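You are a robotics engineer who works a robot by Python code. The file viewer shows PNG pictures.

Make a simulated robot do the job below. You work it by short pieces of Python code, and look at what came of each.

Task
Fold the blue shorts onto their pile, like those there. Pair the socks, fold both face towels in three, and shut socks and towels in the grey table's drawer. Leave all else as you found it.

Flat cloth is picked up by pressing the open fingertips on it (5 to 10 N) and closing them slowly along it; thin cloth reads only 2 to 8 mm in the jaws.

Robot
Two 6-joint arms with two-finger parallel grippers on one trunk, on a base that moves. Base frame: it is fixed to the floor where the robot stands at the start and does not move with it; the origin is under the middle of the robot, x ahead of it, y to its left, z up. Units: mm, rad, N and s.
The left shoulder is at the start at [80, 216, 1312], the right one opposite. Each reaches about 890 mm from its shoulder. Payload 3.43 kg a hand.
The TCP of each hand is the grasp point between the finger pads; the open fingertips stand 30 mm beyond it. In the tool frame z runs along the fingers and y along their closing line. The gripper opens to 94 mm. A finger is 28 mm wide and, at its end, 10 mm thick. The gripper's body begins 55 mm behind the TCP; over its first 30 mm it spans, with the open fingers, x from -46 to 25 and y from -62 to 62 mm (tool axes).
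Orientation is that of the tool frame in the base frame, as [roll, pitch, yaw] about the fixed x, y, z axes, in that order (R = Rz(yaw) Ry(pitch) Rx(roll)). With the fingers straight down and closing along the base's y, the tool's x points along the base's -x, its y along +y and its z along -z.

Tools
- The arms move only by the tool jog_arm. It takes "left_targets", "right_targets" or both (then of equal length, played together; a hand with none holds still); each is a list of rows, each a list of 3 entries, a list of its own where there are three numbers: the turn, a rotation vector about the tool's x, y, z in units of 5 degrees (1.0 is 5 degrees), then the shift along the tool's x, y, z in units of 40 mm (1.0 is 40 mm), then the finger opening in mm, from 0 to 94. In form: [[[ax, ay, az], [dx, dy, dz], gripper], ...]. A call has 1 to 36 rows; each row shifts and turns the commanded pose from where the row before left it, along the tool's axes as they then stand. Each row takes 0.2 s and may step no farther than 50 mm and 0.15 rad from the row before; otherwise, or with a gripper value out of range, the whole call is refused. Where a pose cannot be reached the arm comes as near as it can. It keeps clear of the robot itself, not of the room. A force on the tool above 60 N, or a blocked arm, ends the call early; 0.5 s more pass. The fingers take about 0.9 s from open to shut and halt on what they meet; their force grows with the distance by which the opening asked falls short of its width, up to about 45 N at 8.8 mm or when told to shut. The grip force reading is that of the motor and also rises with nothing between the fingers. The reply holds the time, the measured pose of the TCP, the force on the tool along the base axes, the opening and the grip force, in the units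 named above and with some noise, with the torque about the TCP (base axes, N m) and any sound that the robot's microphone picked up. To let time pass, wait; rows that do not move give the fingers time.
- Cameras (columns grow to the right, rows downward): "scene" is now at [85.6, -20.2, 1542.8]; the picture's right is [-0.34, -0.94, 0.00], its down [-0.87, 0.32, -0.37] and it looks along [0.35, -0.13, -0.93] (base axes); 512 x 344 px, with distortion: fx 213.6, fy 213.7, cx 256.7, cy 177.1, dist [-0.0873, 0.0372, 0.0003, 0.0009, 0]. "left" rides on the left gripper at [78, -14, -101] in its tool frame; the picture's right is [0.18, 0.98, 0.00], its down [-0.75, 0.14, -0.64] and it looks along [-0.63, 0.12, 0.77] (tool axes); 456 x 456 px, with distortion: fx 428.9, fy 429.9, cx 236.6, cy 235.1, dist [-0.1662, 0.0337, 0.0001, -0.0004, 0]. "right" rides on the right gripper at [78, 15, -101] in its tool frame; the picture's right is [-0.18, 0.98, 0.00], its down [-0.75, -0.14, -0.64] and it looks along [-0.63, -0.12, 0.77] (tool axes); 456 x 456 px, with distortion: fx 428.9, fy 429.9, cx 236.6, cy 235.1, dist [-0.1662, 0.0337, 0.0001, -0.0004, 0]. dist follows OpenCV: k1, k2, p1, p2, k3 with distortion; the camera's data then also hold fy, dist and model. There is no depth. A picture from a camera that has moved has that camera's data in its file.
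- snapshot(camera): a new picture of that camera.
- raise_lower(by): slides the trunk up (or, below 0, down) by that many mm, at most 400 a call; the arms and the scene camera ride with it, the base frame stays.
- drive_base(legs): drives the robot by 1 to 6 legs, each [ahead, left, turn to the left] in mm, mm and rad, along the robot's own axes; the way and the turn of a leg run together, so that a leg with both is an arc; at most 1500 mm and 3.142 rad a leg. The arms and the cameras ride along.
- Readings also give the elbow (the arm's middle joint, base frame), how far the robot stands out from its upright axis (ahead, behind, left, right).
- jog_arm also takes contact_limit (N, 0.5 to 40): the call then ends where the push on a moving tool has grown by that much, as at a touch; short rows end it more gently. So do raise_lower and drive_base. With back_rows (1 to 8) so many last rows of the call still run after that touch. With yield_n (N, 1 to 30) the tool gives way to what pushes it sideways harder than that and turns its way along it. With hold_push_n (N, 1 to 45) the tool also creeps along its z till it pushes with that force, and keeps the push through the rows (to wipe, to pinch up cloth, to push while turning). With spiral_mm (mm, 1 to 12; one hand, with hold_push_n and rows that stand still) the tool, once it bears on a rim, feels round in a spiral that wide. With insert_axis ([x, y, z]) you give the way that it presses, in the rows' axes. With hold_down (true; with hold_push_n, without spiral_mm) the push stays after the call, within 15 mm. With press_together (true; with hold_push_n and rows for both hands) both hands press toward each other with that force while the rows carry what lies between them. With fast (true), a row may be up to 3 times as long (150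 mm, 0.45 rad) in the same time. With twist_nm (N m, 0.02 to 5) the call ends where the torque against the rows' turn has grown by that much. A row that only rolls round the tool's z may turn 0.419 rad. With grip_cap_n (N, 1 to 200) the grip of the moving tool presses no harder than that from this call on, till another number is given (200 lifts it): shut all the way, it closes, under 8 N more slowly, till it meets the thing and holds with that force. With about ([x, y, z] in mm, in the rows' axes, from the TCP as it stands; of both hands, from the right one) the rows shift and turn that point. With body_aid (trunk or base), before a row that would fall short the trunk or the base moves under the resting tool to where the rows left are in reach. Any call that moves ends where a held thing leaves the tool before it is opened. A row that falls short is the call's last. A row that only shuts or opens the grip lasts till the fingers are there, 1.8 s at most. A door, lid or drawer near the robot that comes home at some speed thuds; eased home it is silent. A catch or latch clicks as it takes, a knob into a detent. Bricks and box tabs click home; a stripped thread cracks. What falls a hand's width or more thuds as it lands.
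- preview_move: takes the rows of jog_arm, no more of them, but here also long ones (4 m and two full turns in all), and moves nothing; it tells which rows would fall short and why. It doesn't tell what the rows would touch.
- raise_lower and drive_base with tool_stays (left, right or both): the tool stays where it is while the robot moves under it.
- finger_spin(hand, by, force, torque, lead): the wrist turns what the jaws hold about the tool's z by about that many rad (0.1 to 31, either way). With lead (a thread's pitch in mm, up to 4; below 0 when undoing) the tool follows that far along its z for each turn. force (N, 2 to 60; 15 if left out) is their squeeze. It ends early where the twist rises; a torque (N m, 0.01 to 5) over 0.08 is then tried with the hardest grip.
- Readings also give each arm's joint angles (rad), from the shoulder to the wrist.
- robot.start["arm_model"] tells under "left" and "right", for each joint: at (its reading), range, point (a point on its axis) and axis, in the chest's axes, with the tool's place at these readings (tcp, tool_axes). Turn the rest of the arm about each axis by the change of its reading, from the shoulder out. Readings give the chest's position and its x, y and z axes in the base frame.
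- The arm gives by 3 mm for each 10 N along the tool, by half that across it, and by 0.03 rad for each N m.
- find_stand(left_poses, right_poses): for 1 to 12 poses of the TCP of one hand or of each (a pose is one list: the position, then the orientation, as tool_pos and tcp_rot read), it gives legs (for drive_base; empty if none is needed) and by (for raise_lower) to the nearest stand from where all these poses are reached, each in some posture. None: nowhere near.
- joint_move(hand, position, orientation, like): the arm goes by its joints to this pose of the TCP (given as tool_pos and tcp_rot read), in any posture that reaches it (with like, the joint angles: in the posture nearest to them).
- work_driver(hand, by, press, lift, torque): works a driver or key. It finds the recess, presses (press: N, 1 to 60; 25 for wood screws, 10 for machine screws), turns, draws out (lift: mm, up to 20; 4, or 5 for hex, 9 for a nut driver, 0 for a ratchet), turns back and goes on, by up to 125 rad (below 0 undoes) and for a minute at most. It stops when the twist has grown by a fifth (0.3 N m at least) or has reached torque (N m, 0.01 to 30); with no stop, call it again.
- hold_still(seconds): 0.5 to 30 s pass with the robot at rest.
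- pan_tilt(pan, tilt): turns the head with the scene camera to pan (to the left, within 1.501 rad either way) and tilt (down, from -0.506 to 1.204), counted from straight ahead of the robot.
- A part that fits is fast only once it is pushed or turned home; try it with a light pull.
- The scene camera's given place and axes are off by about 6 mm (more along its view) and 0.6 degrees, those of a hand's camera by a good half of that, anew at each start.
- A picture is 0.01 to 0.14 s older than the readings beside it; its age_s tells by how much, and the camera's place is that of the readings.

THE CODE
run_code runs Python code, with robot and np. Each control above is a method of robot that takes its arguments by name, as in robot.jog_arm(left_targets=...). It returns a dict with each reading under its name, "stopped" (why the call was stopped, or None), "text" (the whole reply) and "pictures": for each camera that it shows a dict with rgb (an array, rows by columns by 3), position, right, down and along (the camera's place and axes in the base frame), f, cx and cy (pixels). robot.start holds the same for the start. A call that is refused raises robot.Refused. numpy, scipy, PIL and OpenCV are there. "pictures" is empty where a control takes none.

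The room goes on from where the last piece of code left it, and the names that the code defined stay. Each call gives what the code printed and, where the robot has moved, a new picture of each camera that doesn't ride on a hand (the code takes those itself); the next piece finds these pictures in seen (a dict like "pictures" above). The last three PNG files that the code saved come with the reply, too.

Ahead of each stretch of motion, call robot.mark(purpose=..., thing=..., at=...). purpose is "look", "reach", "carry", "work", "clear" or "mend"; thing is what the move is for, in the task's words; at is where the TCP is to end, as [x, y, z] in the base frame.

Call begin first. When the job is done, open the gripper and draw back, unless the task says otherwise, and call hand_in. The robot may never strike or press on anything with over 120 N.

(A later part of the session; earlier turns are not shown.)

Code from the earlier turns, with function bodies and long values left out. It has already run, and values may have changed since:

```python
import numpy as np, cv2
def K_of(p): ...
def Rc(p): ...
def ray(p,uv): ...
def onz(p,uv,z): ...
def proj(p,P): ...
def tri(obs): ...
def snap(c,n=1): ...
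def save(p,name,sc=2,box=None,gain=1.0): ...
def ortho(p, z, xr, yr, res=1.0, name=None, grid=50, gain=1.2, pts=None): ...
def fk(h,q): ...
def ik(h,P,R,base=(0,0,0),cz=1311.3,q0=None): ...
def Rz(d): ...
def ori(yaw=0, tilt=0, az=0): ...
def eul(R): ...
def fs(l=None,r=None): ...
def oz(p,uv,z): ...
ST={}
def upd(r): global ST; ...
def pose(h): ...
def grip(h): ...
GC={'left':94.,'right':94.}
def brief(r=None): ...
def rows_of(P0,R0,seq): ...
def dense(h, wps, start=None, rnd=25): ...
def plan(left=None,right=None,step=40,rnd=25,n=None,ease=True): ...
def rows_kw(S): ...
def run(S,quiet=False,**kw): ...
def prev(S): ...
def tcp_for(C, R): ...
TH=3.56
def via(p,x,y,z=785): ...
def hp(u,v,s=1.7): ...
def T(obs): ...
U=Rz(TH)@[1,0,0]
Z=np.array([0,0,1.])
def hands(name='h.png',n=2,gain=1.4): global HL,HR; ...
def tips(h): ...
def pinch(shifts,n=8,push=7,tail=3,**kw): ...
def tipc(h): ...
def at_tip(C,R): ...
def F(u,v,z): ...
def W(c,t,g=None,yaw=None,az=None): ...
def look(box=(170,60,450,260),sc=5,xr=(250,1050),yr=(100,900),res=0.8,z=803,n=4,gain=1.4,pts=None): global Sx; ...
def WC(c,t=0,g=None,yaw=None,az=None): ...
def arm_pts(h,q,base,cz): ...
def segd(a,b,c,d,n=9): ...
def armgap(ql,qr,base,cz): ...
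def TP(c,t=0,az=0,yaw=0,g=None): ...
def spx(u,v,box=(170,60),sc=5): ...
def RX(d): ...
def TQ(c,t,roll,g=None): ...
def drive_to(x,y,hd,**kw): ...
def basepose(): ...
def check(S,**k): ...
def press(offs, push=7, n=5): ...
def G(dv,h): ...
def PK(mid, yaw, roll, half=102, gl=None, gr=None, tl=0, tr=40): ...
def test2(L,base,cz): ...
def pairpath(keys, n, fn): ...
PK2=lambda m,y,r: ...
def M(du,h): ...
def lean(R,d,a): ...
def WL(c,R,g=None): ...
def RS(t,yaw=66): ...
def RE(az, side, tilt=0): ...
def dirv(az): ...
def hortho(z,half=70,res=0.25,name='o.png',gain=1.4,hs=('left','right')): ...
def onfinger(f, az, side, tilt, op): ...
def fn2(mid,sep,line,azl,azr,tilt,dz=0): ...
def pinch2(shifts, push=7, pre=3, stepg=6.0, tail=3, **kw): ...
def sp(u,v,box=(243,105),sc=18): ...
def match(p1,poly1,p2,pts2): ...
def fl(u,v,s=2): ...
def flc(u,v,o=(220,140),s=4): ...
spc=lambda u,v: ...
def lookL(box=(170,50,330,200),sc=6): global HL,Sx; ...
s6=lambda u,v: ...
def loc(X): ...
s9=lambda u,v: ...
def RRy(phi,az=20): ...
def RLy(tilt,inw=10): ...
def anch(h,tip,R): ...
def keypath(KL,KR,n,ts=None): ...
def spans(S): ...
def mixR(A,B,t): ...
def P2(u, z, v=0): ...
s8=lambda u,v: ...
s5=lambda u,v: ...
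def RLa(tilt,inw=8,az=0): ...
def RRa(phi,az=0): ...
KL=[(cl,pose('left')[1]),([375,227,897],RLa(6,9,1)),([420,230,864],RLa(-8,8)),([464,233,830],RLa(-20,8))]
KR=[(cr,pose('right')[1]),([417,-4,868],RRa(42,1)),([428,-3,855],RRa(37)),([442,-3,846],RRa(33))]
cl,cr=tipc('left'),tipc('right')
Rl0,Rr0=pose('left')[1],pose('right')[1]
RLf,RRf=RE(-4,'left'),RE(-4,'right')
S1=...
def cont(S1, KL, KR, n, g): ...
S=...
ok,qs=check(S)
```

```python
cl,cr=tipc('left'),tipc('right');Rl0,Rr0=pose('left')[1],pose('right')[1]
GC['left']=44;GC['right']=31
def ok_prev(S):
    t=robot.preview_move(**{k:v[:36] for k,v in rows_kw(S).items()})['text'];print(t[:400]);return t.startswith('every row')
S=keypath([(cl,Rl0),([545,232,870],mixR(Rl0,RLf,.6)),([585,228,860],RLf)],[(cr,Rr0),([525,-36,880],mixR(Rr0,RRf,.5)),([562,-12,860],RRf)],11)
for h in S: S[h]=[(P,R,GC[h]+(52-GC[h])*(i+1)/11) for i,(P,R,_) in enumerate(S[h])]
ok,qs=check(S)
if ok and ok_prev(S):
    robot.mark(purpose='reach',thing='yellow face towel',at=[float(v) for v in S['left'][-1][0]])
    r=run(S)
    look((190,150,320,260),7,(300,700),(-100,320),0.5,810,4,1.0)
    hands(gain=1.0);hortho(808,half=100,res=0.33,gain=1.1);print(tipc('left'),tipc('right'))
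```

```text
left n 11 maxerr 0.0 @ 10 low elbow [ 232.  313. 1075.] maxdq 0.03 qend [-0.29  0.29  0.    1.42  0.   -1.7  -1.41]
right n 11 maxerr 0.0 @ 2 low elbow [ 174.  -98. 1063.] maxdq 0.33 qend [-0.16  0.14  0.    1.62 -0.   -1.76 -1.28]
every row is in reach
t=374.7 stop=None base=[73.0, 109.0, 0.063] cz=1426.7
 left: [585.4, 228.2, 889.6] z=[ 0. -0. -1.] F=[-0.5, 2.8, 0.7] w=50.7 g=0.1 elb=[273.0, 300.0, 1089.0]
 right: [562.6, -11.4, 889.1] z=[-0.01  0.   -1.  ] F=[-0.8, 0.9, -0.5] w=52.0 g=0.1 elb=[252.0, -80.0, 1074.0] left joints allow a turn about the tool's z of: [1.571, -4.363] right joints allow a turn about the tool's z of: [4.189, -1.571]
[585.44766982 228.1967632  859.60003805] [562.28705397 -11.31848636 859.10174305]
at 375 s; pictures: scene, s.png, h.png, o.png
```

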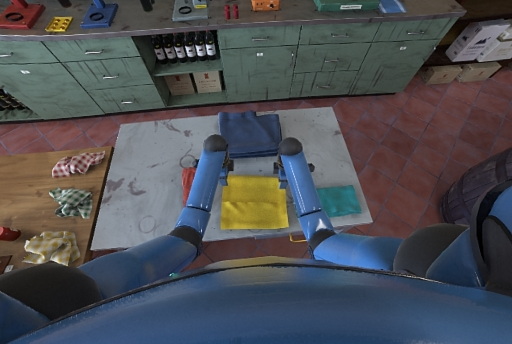

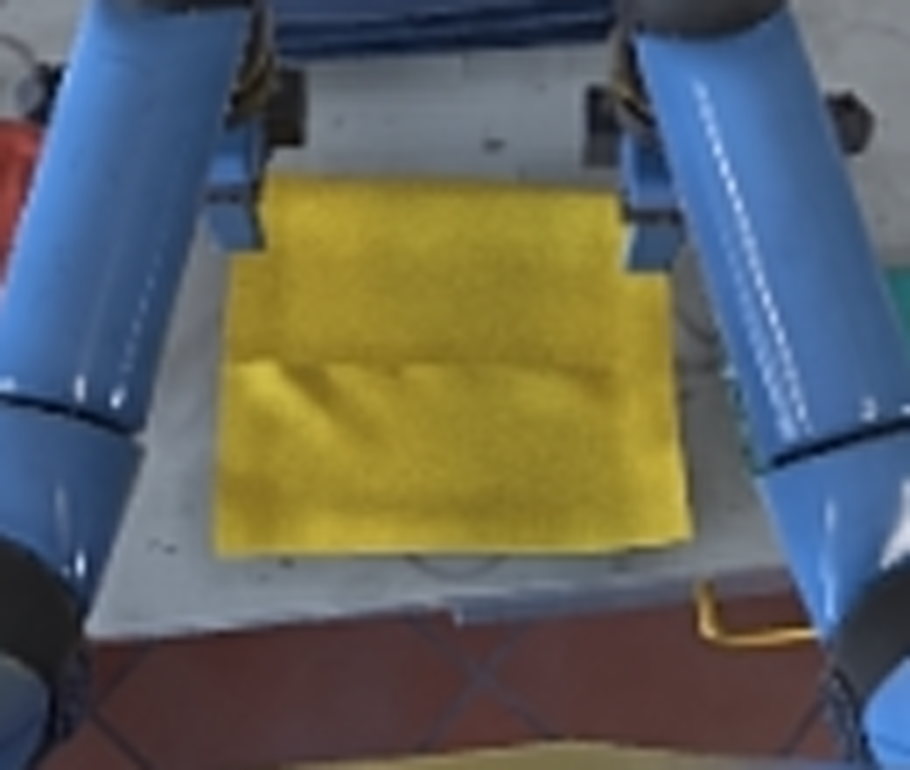

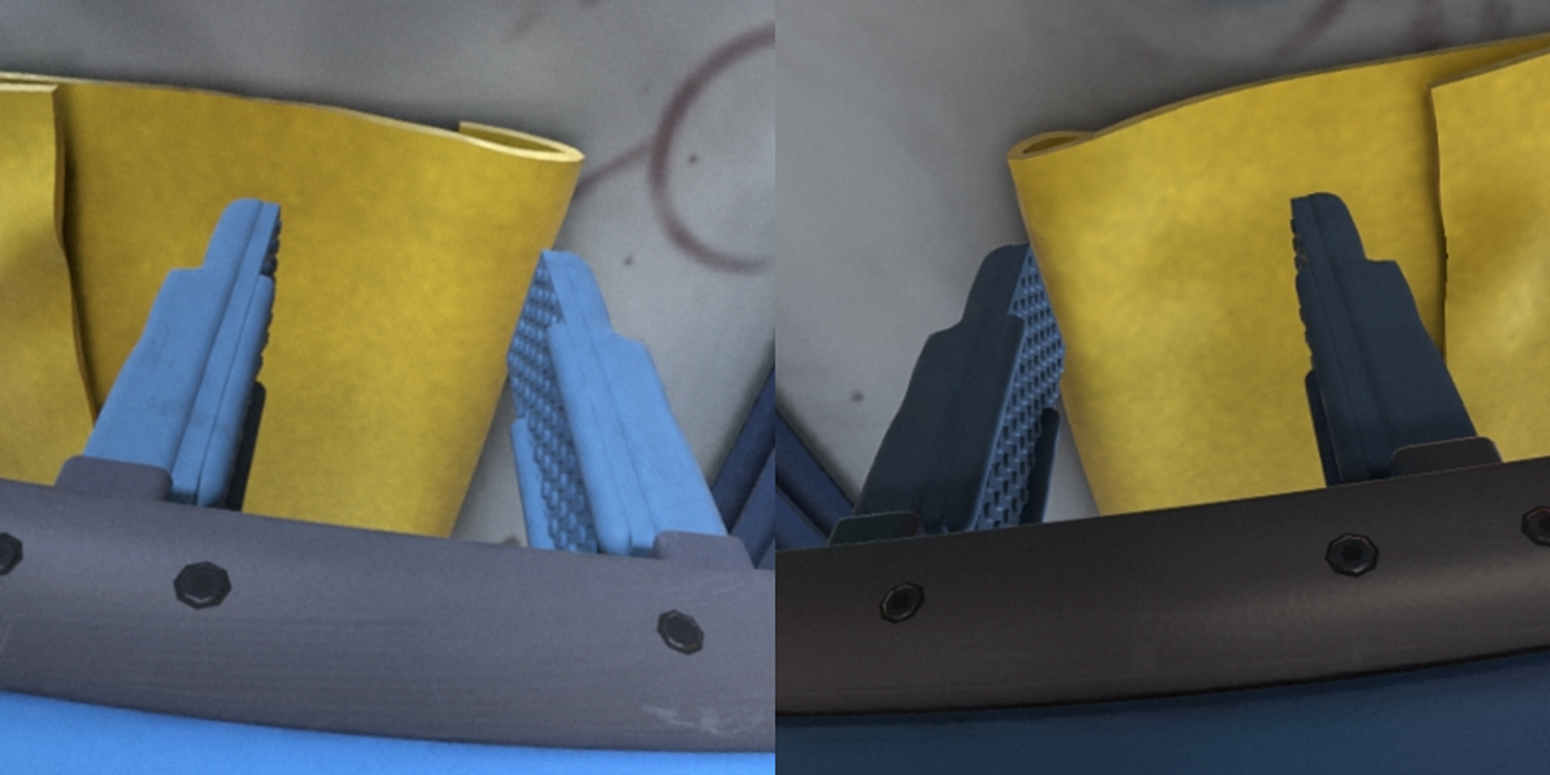

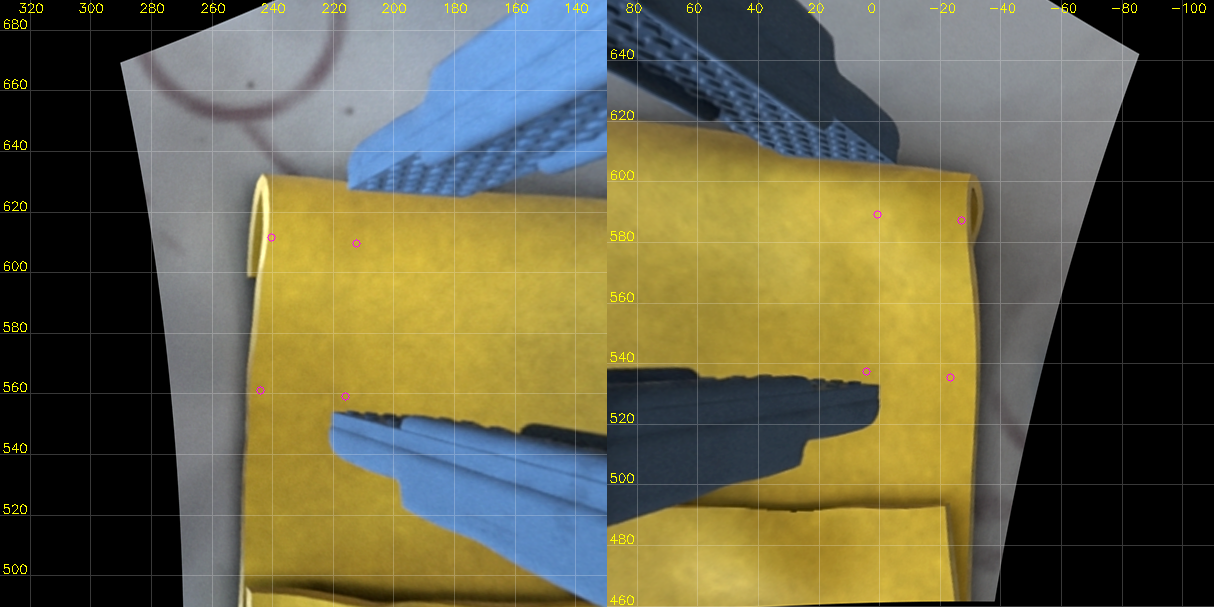

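```python
print(tipc('left'), tipc('right'), ST['time_s'])
S=plan(left=[WL([575,210,835],RLf,50),WL([573,206,816],RLf,50)],right=[WL([542,10,835],RRf,50),WL([538,14,816],RRf,50)],step=20,rnd=8)
ok,qs=check(S)
if ok and ok_prev(S):
    robot.mark(purpose='mend',thing='yellow face towel',at=[640,206,840])
    r=run(S,quiet=True)
    S={}
    for h,d in(('left',66),('right',86)):
        P,R=pose(h)
        S[h]=[(P-Z*2,R,50),(P-Z*4,R,50),(P-Z*4,R,50),(P-Z*4,R,50)]+[(P-Z*4+np.array([d*f,0,0]),R,50) for f in (.06,.2,.38,.58,.77,.92,1)]
    r=run(S,hold_push_n=4.5)
    look((190,130,320,260),7,(330,750),(-100,320),0.5,810,4,1.0)
    hands(gain=1.0);print(tipc('left'),tipc('right'))
```

```text
[585.44766982 228.1967632  859.60003805] [562.28705397 -11.31848636 859.10174305] 374.7
left n 4 maxerr 0.0 @ 3 low elbow [ 267.  295. 1088.] maxdq 0.05 qend [-0.34  0.27  0.    1.3   0.   -1.57 -1.36]
right n 4 maxerr 0.0 @ 1 low elbow [ 233.  -79. 1069.] maxdq 0.05 qend [-0.23  0.09  0.    1.54 -0.   -1.63 -1.2 ]
every row is in reach
t=379.0 stop=None base=[73.0, 109.0, 0.063] cz=1426.7
 left: [638.4, 205.7, 837.7] z=[ 0. -0. -1.] F=[-2.2, 2.4, 4.0] w=47.5 g=0.0 elb=[339.0, 281.0, 1126.0]
 right: [623.5, 13.2, 836.0] z=[ 0.01  0.   -1.  ] F=[-1.3, 0.7, 3.0] w=49.0 g=0.1 elb=[316.0, -62.0, 1097.0] left joints allow a turn about the tool's z of: [1.571, -4.363] right joints allow a turn about the tool's z of: [4.189, -1.745]
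[638.50746171 205.69173107 807.70019361] [623.82104662  13.23884274 806.00174305]
at 379 s; pictures: scene, s.png, o.png, h.png
```

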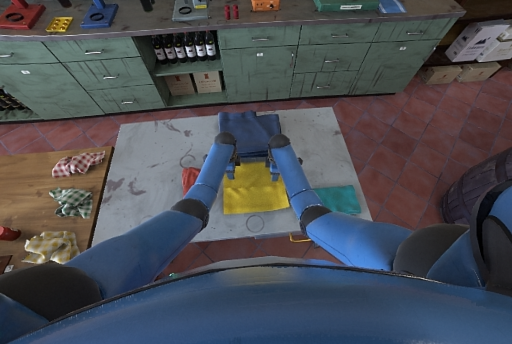

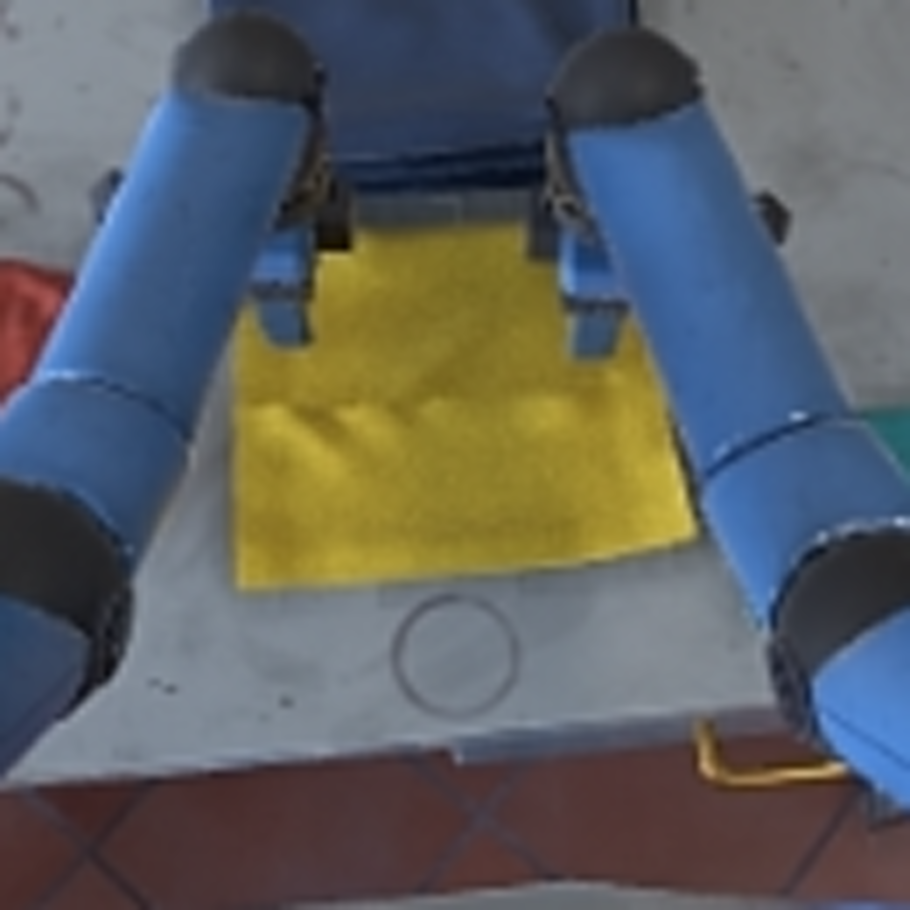

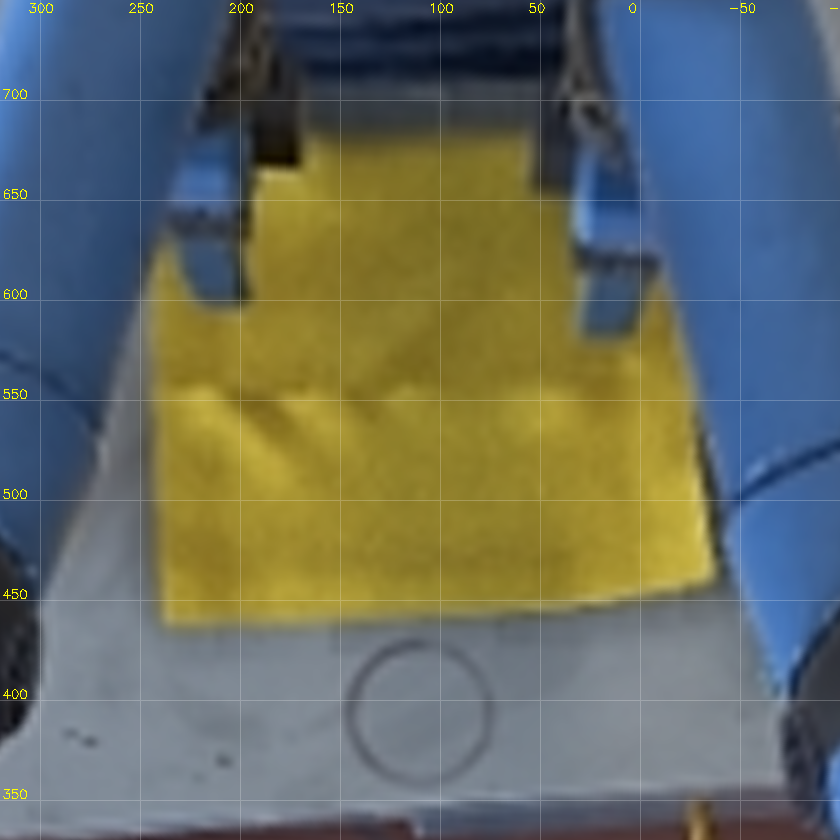

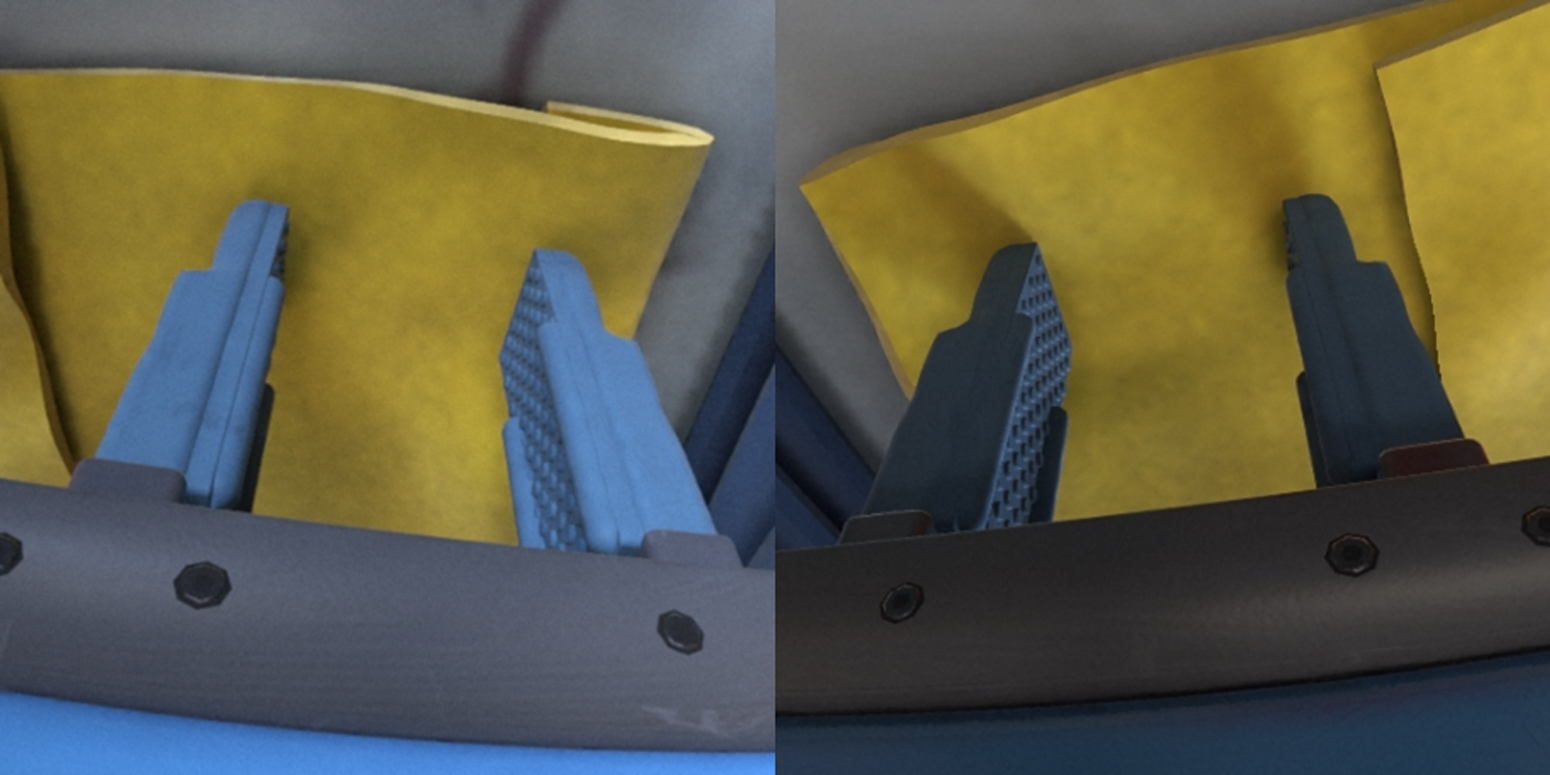

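```python
HL=snap('left',6);HR=snap('right',6)
a=cv2.resize(HL['rgb'][30:210,290:456],None,fx=4.5,fy=4.5,interpolation=cv2.INTER_CUBIC)
b_=cv2.resize(HR['rgb'][65:245,0:166],None,fx=4.5,fy=4.5,interpolation=cv2.INTER_CUBIC)
cv2.imwrite('h.png',(np.hstack([a,b_])*1.4).clip(0,255).astype(np.uint8)[:,:,::-1])
hortho(809,half=90,res=0.3,gain=1.3)
```

```text
at 379 s; pictures: h.png, o.png
```

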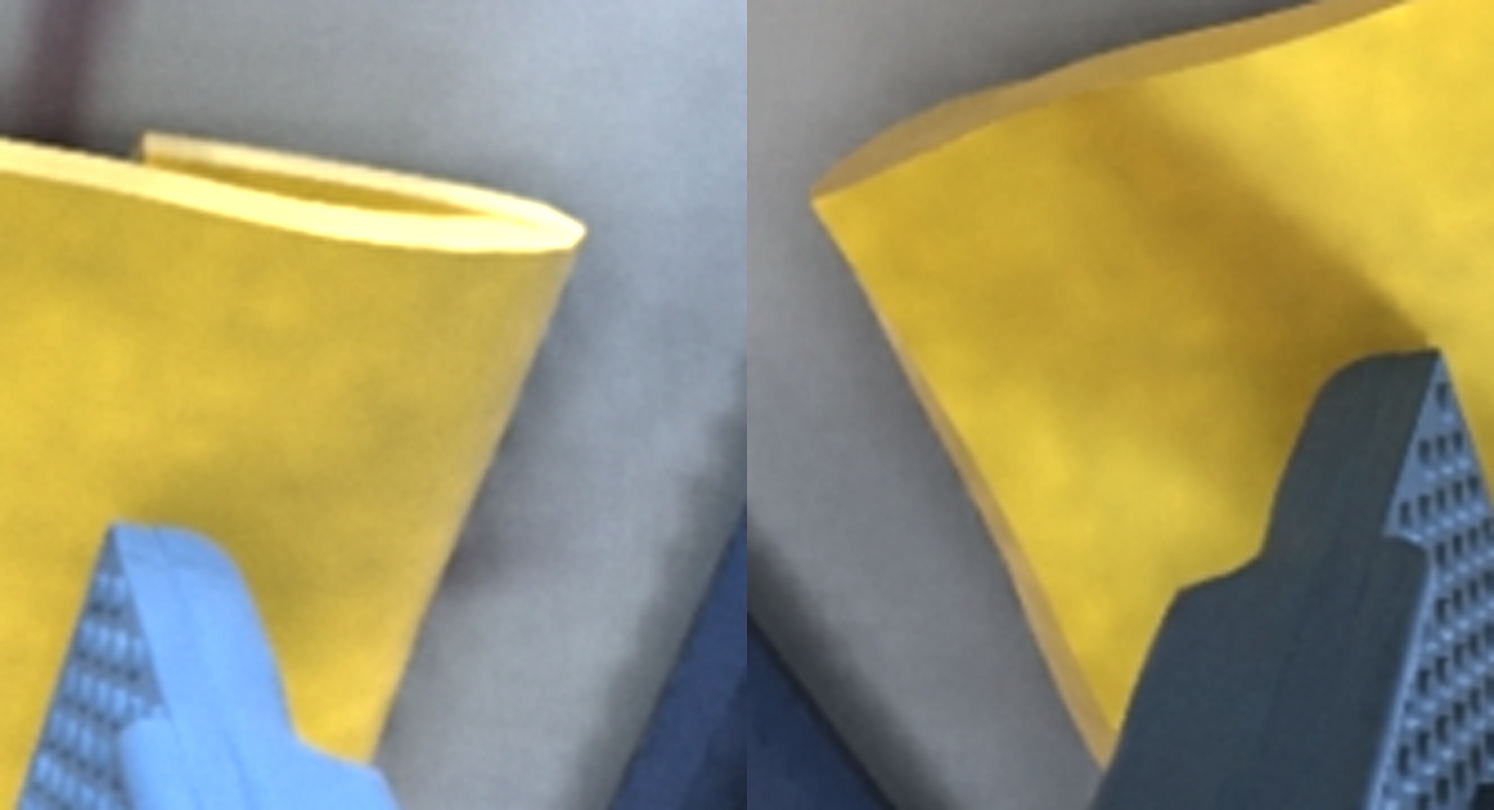

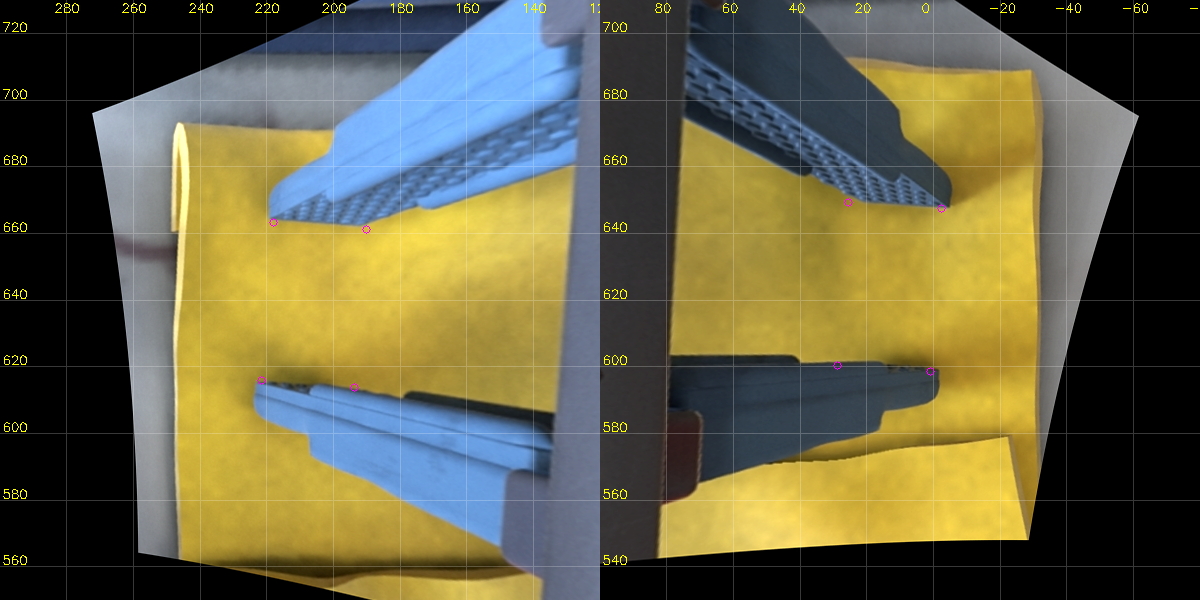

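```python
cl,cr=tipc('left'),tipc('right')
Rl8,Rr8=lean(RE(1,'left'),U,8),lean(RE(1,'right'),U,8)
S=plan(left=[WL(cl+Z*14-U*4,RLf,50),WL([585,206,834],Rl8,50),WL([560,206,824],Rl8,50)],right=[WL(cr+Z*14-U*4,RRf,50),WL([595,13,834],Rr8,50),WL([574,13,823],Rr8,50)],step=22,rnd=8)
ok,qs=check(S)
if ok and ok_prev(S):
    robot.mark(purpose='mend',thing='yellow face towel',at=[475,203,845])
    r=run(S,quiet=True);print(tipc('left'),tipc('right'))
    hands(gain=1.2)
```

```text
left n 6 maxerr 0.0 @ 4 low elbow [ 224.  303. 1074.] maxdq 0.16 qend [-0.38  0.15  0.    1.49 -0.05 -1.5  -1.24]
right n 6 maxerr 0.0 @ 4 low elbow [ 235.  -79. 1070.] maxdq 0.09 qend [-0.22  0.1   0.    1.54 -0.03 -1.51 -1.3 ]
every row is in reach
[559.27101926 206.32032621 823.79218866] [574.12472327  13.60291471 821.97137724]
at 381 s; pictures: scene, h.png
```

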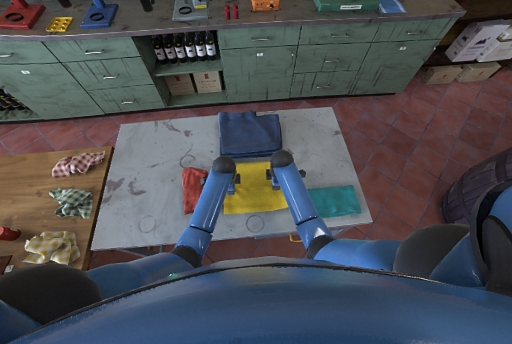

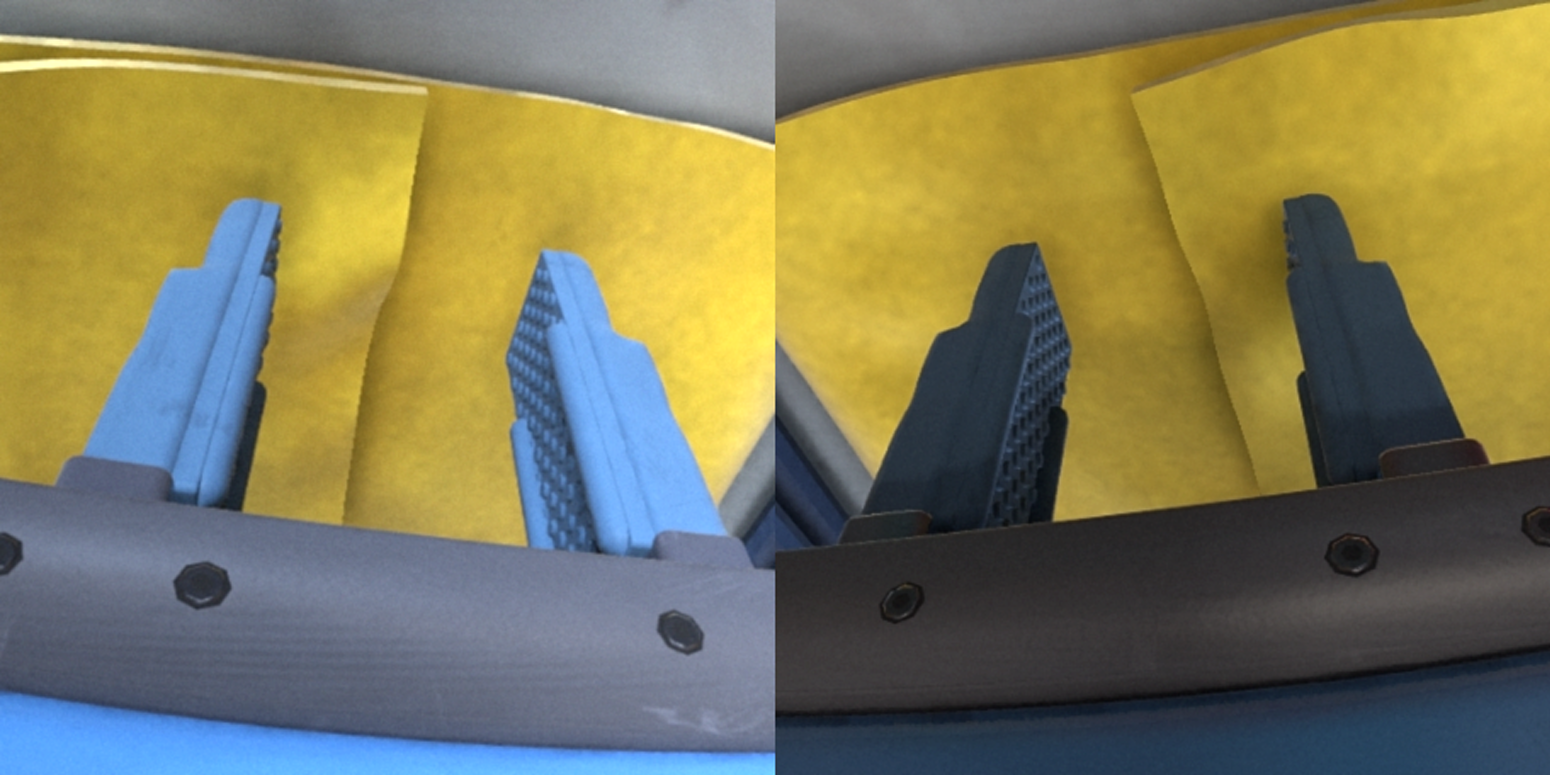

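```python
S={}
for h,d in(('left',80),('right',92)):
    P,R=pose(h)
    S[h]=[(P-Z*5,R,50),(P-Z*8,R,50),(P-Z*9,R,50),(P-Z*9,R,50)]+[(P-Z*9-U*d*f,R,50) for f in (.05,.16,.3,.45,.6,.75,.88,.96,1)]
r=run(S,hold_push_n=4.5)
look((190,130,320,260),7,(330,750),(-100,320),0.5,808,4,1.0)
hands(gain=1.2);print(tipc('left'),tipc('right'))
```

```text
t=383.8 stop=None base=[73.0, 109.0, 0.063] cz=1426.7
 left: [477.1, 201.1, 840.9] z=[ 0.14  0.01 -0.99] F=[2.9, 2.7, 6.6] w=50.2 g=0.1 elb=[155.0, 324.0, 1063.0]
 right: [482.0, 8.2, 839.9] z=[ 0.14  0.01 -0.99] F=[3.5, -0.3, 9.7] w=48.5 g=0.0 elb=[155.0, -103.0, 1063.0] left joints allow a turn about the tool's z of: [1.745, -4.014] right joints allow a turn about the tool's z of: [4.189, -1.745]
[481.27101926 201.32032621 811.19218866] [486.08352753   8.36297771 810.1796662 ]
at 384 s; pictures: scene, s.png, o.png, h.png
```

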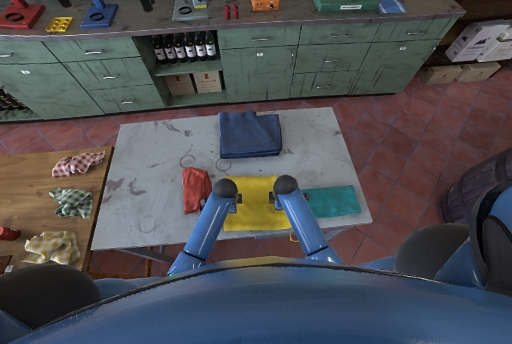

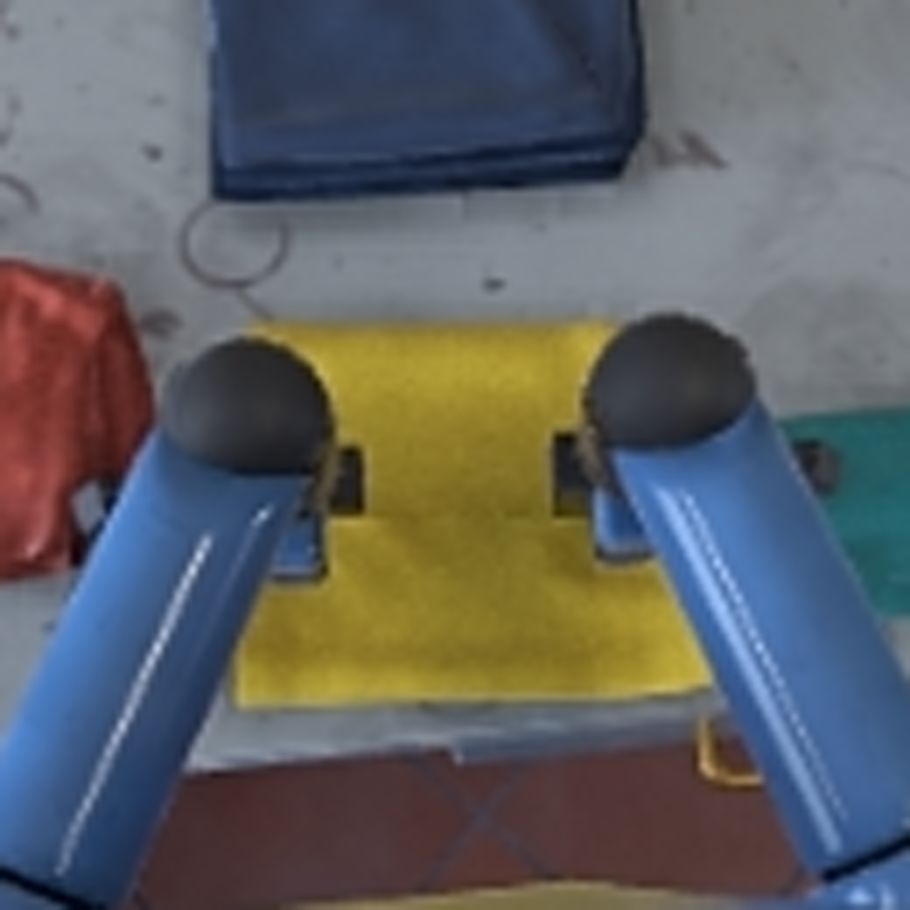

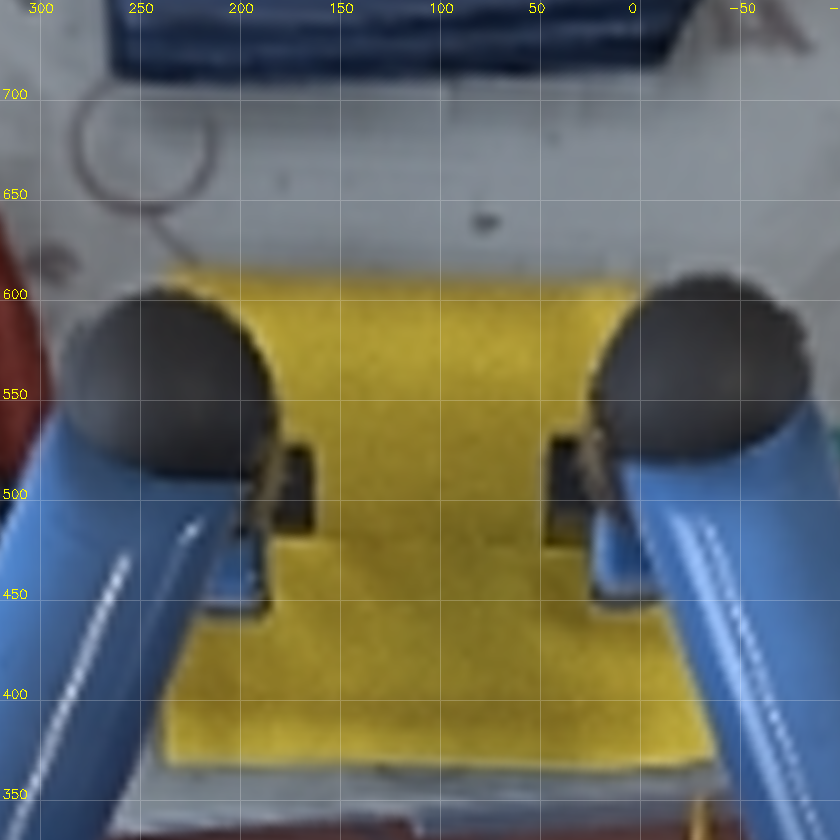

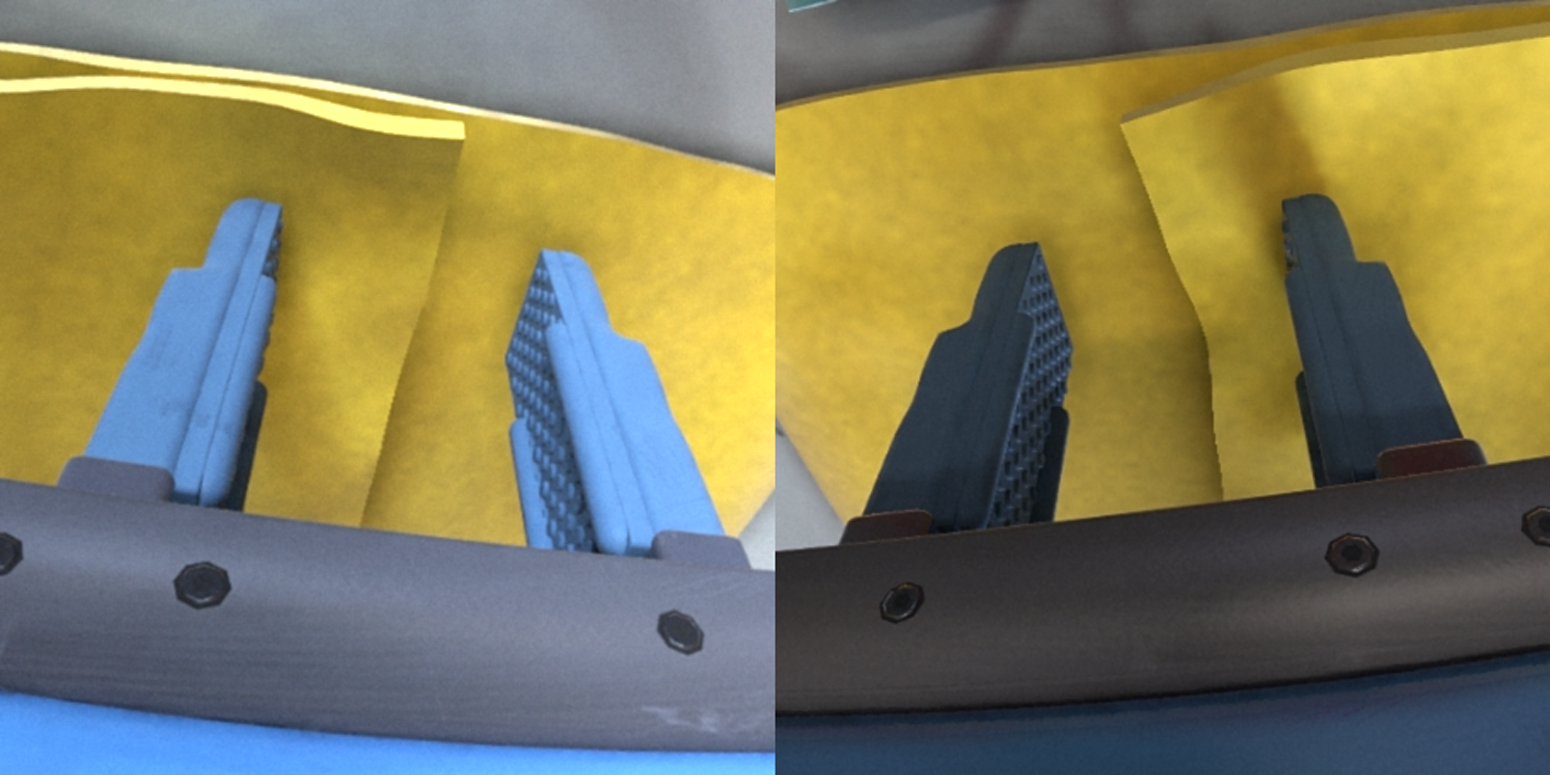

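```python
import inspect
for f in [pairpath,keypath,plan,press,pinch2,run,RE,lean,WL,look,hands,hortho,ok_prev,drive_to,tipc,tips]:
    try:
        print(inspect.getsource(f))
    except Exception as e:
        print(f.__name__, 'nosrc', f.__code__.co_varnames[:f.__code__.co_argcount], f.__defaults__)
print(tipc('left'),tipc('right'),grip('left'),grip('right'),GC)
look((190,130,320,260),7,(330,750),(-100,320),0.5,808,4,1.0)
hands(1.0)
```

```text
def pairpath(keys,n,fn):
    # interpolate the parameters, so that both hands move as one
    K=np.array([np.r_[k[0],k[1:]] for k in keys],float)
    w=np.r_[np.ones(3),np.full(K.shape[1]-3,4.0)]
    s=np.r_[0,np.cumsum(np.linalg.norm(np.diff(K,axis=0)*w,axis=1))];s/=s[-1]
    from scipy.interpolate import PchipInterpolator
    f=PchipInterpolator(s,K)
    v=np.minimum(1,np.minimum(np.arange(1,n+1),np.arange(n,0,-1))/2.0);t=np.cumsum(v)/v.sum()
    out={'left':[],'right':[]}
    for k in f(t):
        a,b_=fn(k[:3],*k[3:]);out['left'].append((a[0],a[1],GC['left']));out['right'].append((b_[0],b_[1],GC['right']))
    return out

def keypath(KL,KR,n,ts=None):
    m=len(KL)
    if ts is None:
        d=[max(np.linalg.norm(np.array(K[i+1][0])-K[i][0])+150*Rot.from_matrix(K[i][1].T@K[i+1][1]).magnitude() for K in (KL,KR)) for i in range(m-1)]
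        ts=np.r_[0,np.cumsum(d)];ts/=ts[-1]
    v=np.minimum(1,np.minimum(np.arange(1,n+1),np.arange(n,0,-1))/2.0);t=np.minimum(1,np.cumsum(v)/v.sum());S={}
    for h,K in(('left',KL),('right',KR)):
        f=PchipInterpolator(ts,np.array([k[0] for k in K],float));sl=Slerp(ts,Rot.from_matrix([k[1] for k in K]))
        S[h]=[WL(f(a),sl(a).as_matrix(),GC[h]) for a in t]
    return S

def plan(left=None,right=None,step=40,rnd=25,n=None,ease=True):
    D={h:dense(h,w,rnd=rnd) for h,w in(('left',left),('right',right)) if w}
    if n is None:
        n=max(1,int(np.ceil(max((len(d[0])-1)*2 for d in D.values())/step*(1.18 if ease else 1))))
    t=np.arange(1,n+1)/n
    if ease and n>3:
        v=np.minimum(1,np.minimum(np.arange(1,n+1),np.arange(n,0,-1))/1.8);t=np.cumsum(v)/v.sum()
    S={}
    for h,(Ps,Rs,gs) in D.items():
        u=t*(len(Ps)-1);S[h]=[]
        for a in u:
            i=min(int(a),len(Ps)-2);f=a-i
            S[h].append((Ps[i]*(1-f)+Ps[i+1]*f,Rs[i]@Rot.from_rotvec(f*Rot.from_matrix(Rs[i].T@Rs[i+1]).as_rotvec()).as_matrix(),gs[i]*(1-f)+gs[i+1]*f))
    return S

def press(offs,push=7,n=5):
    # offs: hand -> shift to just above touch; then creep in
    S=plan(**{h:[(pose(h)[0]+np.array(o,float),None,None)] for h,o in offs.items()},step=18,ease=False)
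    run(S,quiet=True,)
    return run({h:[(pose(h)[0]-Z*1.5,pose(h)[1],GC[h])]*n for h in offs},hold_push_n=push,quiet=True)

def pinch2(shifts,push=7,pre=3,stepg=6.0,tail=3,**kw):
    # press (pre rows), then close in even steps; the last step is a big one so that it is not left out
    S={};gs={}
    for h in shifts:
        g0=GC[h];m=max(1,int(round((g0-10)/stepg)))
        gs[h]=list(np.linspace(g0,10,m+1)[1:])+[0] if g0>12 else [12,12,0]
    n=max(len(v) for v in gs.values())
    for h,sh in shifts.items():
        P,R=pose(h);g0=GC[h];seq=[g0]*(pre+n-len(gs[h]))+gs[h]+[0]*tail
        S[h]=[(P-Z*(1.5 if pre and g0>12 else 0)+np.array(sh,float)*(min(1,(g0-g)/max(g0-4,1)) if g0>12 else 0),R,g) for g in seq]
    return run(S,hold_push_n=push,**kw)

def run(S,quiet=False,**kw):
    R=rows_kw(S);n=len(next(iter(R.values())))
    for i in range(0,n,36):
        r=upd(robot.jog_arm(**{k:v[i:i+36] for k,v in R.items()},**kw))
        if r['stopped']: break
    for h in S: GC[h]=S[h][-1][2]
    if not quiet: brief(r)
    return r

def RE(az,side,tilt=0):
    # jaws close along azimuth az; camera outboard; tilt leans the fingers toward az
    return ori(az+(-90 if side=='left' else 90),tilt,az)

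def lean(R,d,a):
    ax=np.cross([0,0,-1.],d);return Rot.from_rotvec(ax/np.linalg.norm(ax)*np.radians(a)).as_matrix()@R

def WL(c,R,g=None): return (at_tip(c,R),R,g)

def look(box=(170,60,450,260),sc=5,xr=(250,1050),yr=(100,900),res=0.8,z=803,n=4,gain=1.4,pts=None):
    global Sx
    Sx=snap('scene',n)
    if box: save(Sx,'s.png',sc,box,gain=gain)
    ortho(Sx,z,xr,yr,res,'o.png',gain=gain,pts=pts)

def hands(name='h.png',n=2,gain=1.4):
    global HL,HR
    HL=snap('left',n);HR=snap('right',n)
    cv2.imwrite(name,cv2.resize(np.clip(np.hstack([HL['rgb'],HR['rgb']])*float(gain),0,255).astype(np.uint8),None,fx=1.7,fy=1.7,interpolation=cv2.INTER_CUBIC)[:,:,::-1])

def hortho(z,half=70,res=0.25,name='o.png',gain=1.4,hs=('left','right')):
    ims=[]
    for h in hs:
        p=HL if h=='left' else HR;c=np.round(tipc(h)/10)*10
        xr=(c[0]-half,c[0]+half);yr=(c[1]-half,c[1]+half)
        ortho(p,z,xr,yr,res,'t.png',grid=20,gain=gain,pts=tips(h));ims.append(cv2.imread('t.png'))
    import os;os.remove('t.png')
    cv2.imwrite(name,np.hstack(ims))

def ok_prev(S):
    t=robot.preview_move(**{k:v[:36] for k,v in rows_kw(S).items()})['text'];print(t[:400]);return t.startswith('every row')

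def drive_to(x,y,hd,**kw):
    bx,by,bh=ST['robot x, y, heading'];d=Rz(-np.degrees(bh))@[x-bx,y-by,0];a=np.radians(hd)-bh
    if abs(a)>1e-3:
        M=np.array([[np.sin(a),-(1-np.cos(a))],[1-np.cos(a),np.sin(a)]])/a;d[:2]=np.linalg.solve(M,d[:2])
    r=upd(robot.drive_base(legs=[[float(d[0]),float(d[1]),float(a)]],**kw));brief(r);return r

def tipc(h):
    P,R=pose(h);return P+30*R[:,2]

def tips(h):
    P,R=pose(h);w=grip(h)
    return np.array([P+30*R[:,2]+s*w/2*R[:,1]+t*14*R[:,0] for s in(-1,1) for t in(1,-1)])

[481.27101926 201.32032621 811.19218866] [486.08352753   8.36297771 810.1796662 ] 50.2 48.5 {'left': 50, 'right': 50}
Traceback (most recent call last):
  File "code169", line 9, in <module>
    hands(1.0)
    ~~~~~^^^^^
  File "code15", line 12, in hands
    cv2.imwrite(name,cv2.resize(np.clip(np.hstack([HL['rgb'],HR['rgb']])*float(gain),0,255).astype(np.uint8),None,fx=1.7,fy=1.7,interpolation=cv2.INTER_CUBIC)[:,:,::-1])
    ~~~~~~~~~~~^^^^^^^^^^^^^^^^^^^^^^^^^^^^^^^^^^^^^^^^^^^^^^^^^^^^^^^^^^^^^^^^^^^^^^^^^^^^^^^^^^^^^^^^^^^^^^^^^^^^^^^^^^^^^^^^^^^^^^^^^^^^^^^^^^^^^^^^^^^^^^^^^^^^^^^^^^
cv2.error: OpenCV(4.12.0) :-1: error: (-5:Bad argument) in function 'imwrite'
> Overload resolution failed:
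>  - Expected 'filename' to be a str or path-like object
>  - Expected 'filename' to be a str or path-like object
at 384 s; pictures: s.png, o.png
```

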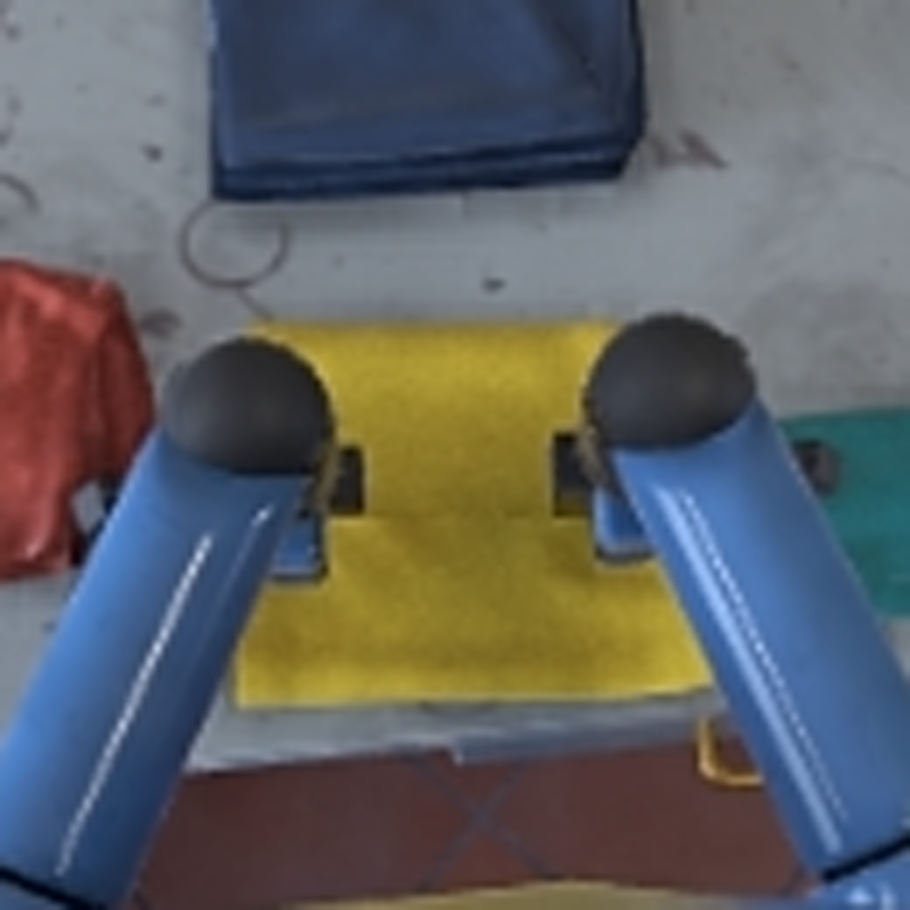

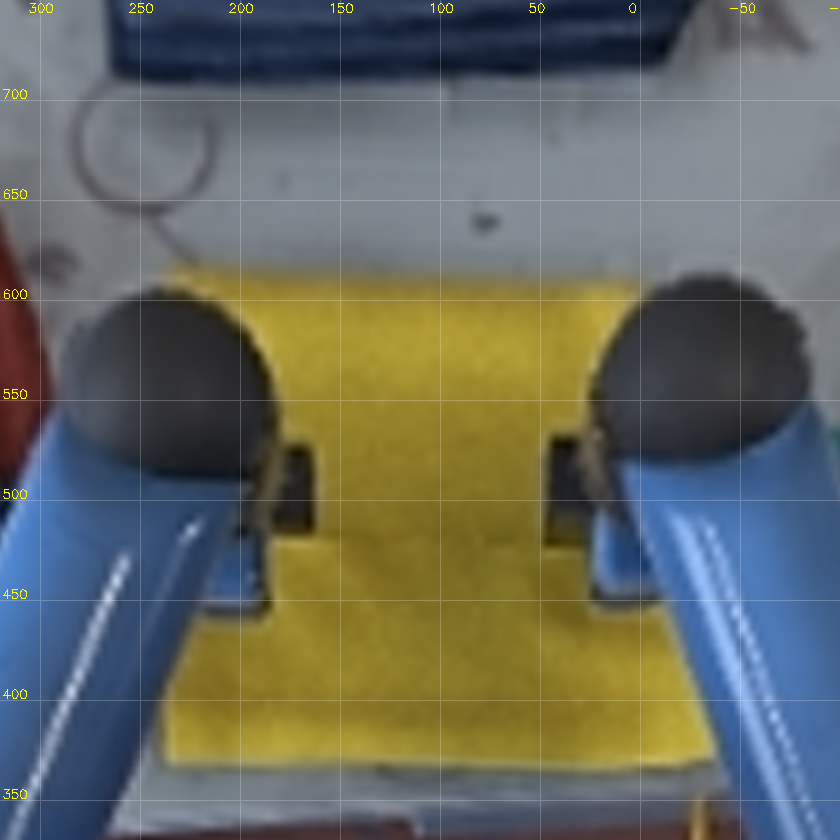

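```python
hands(gain=1.1)
```

```text
at 384 s; pictures: h.png
```

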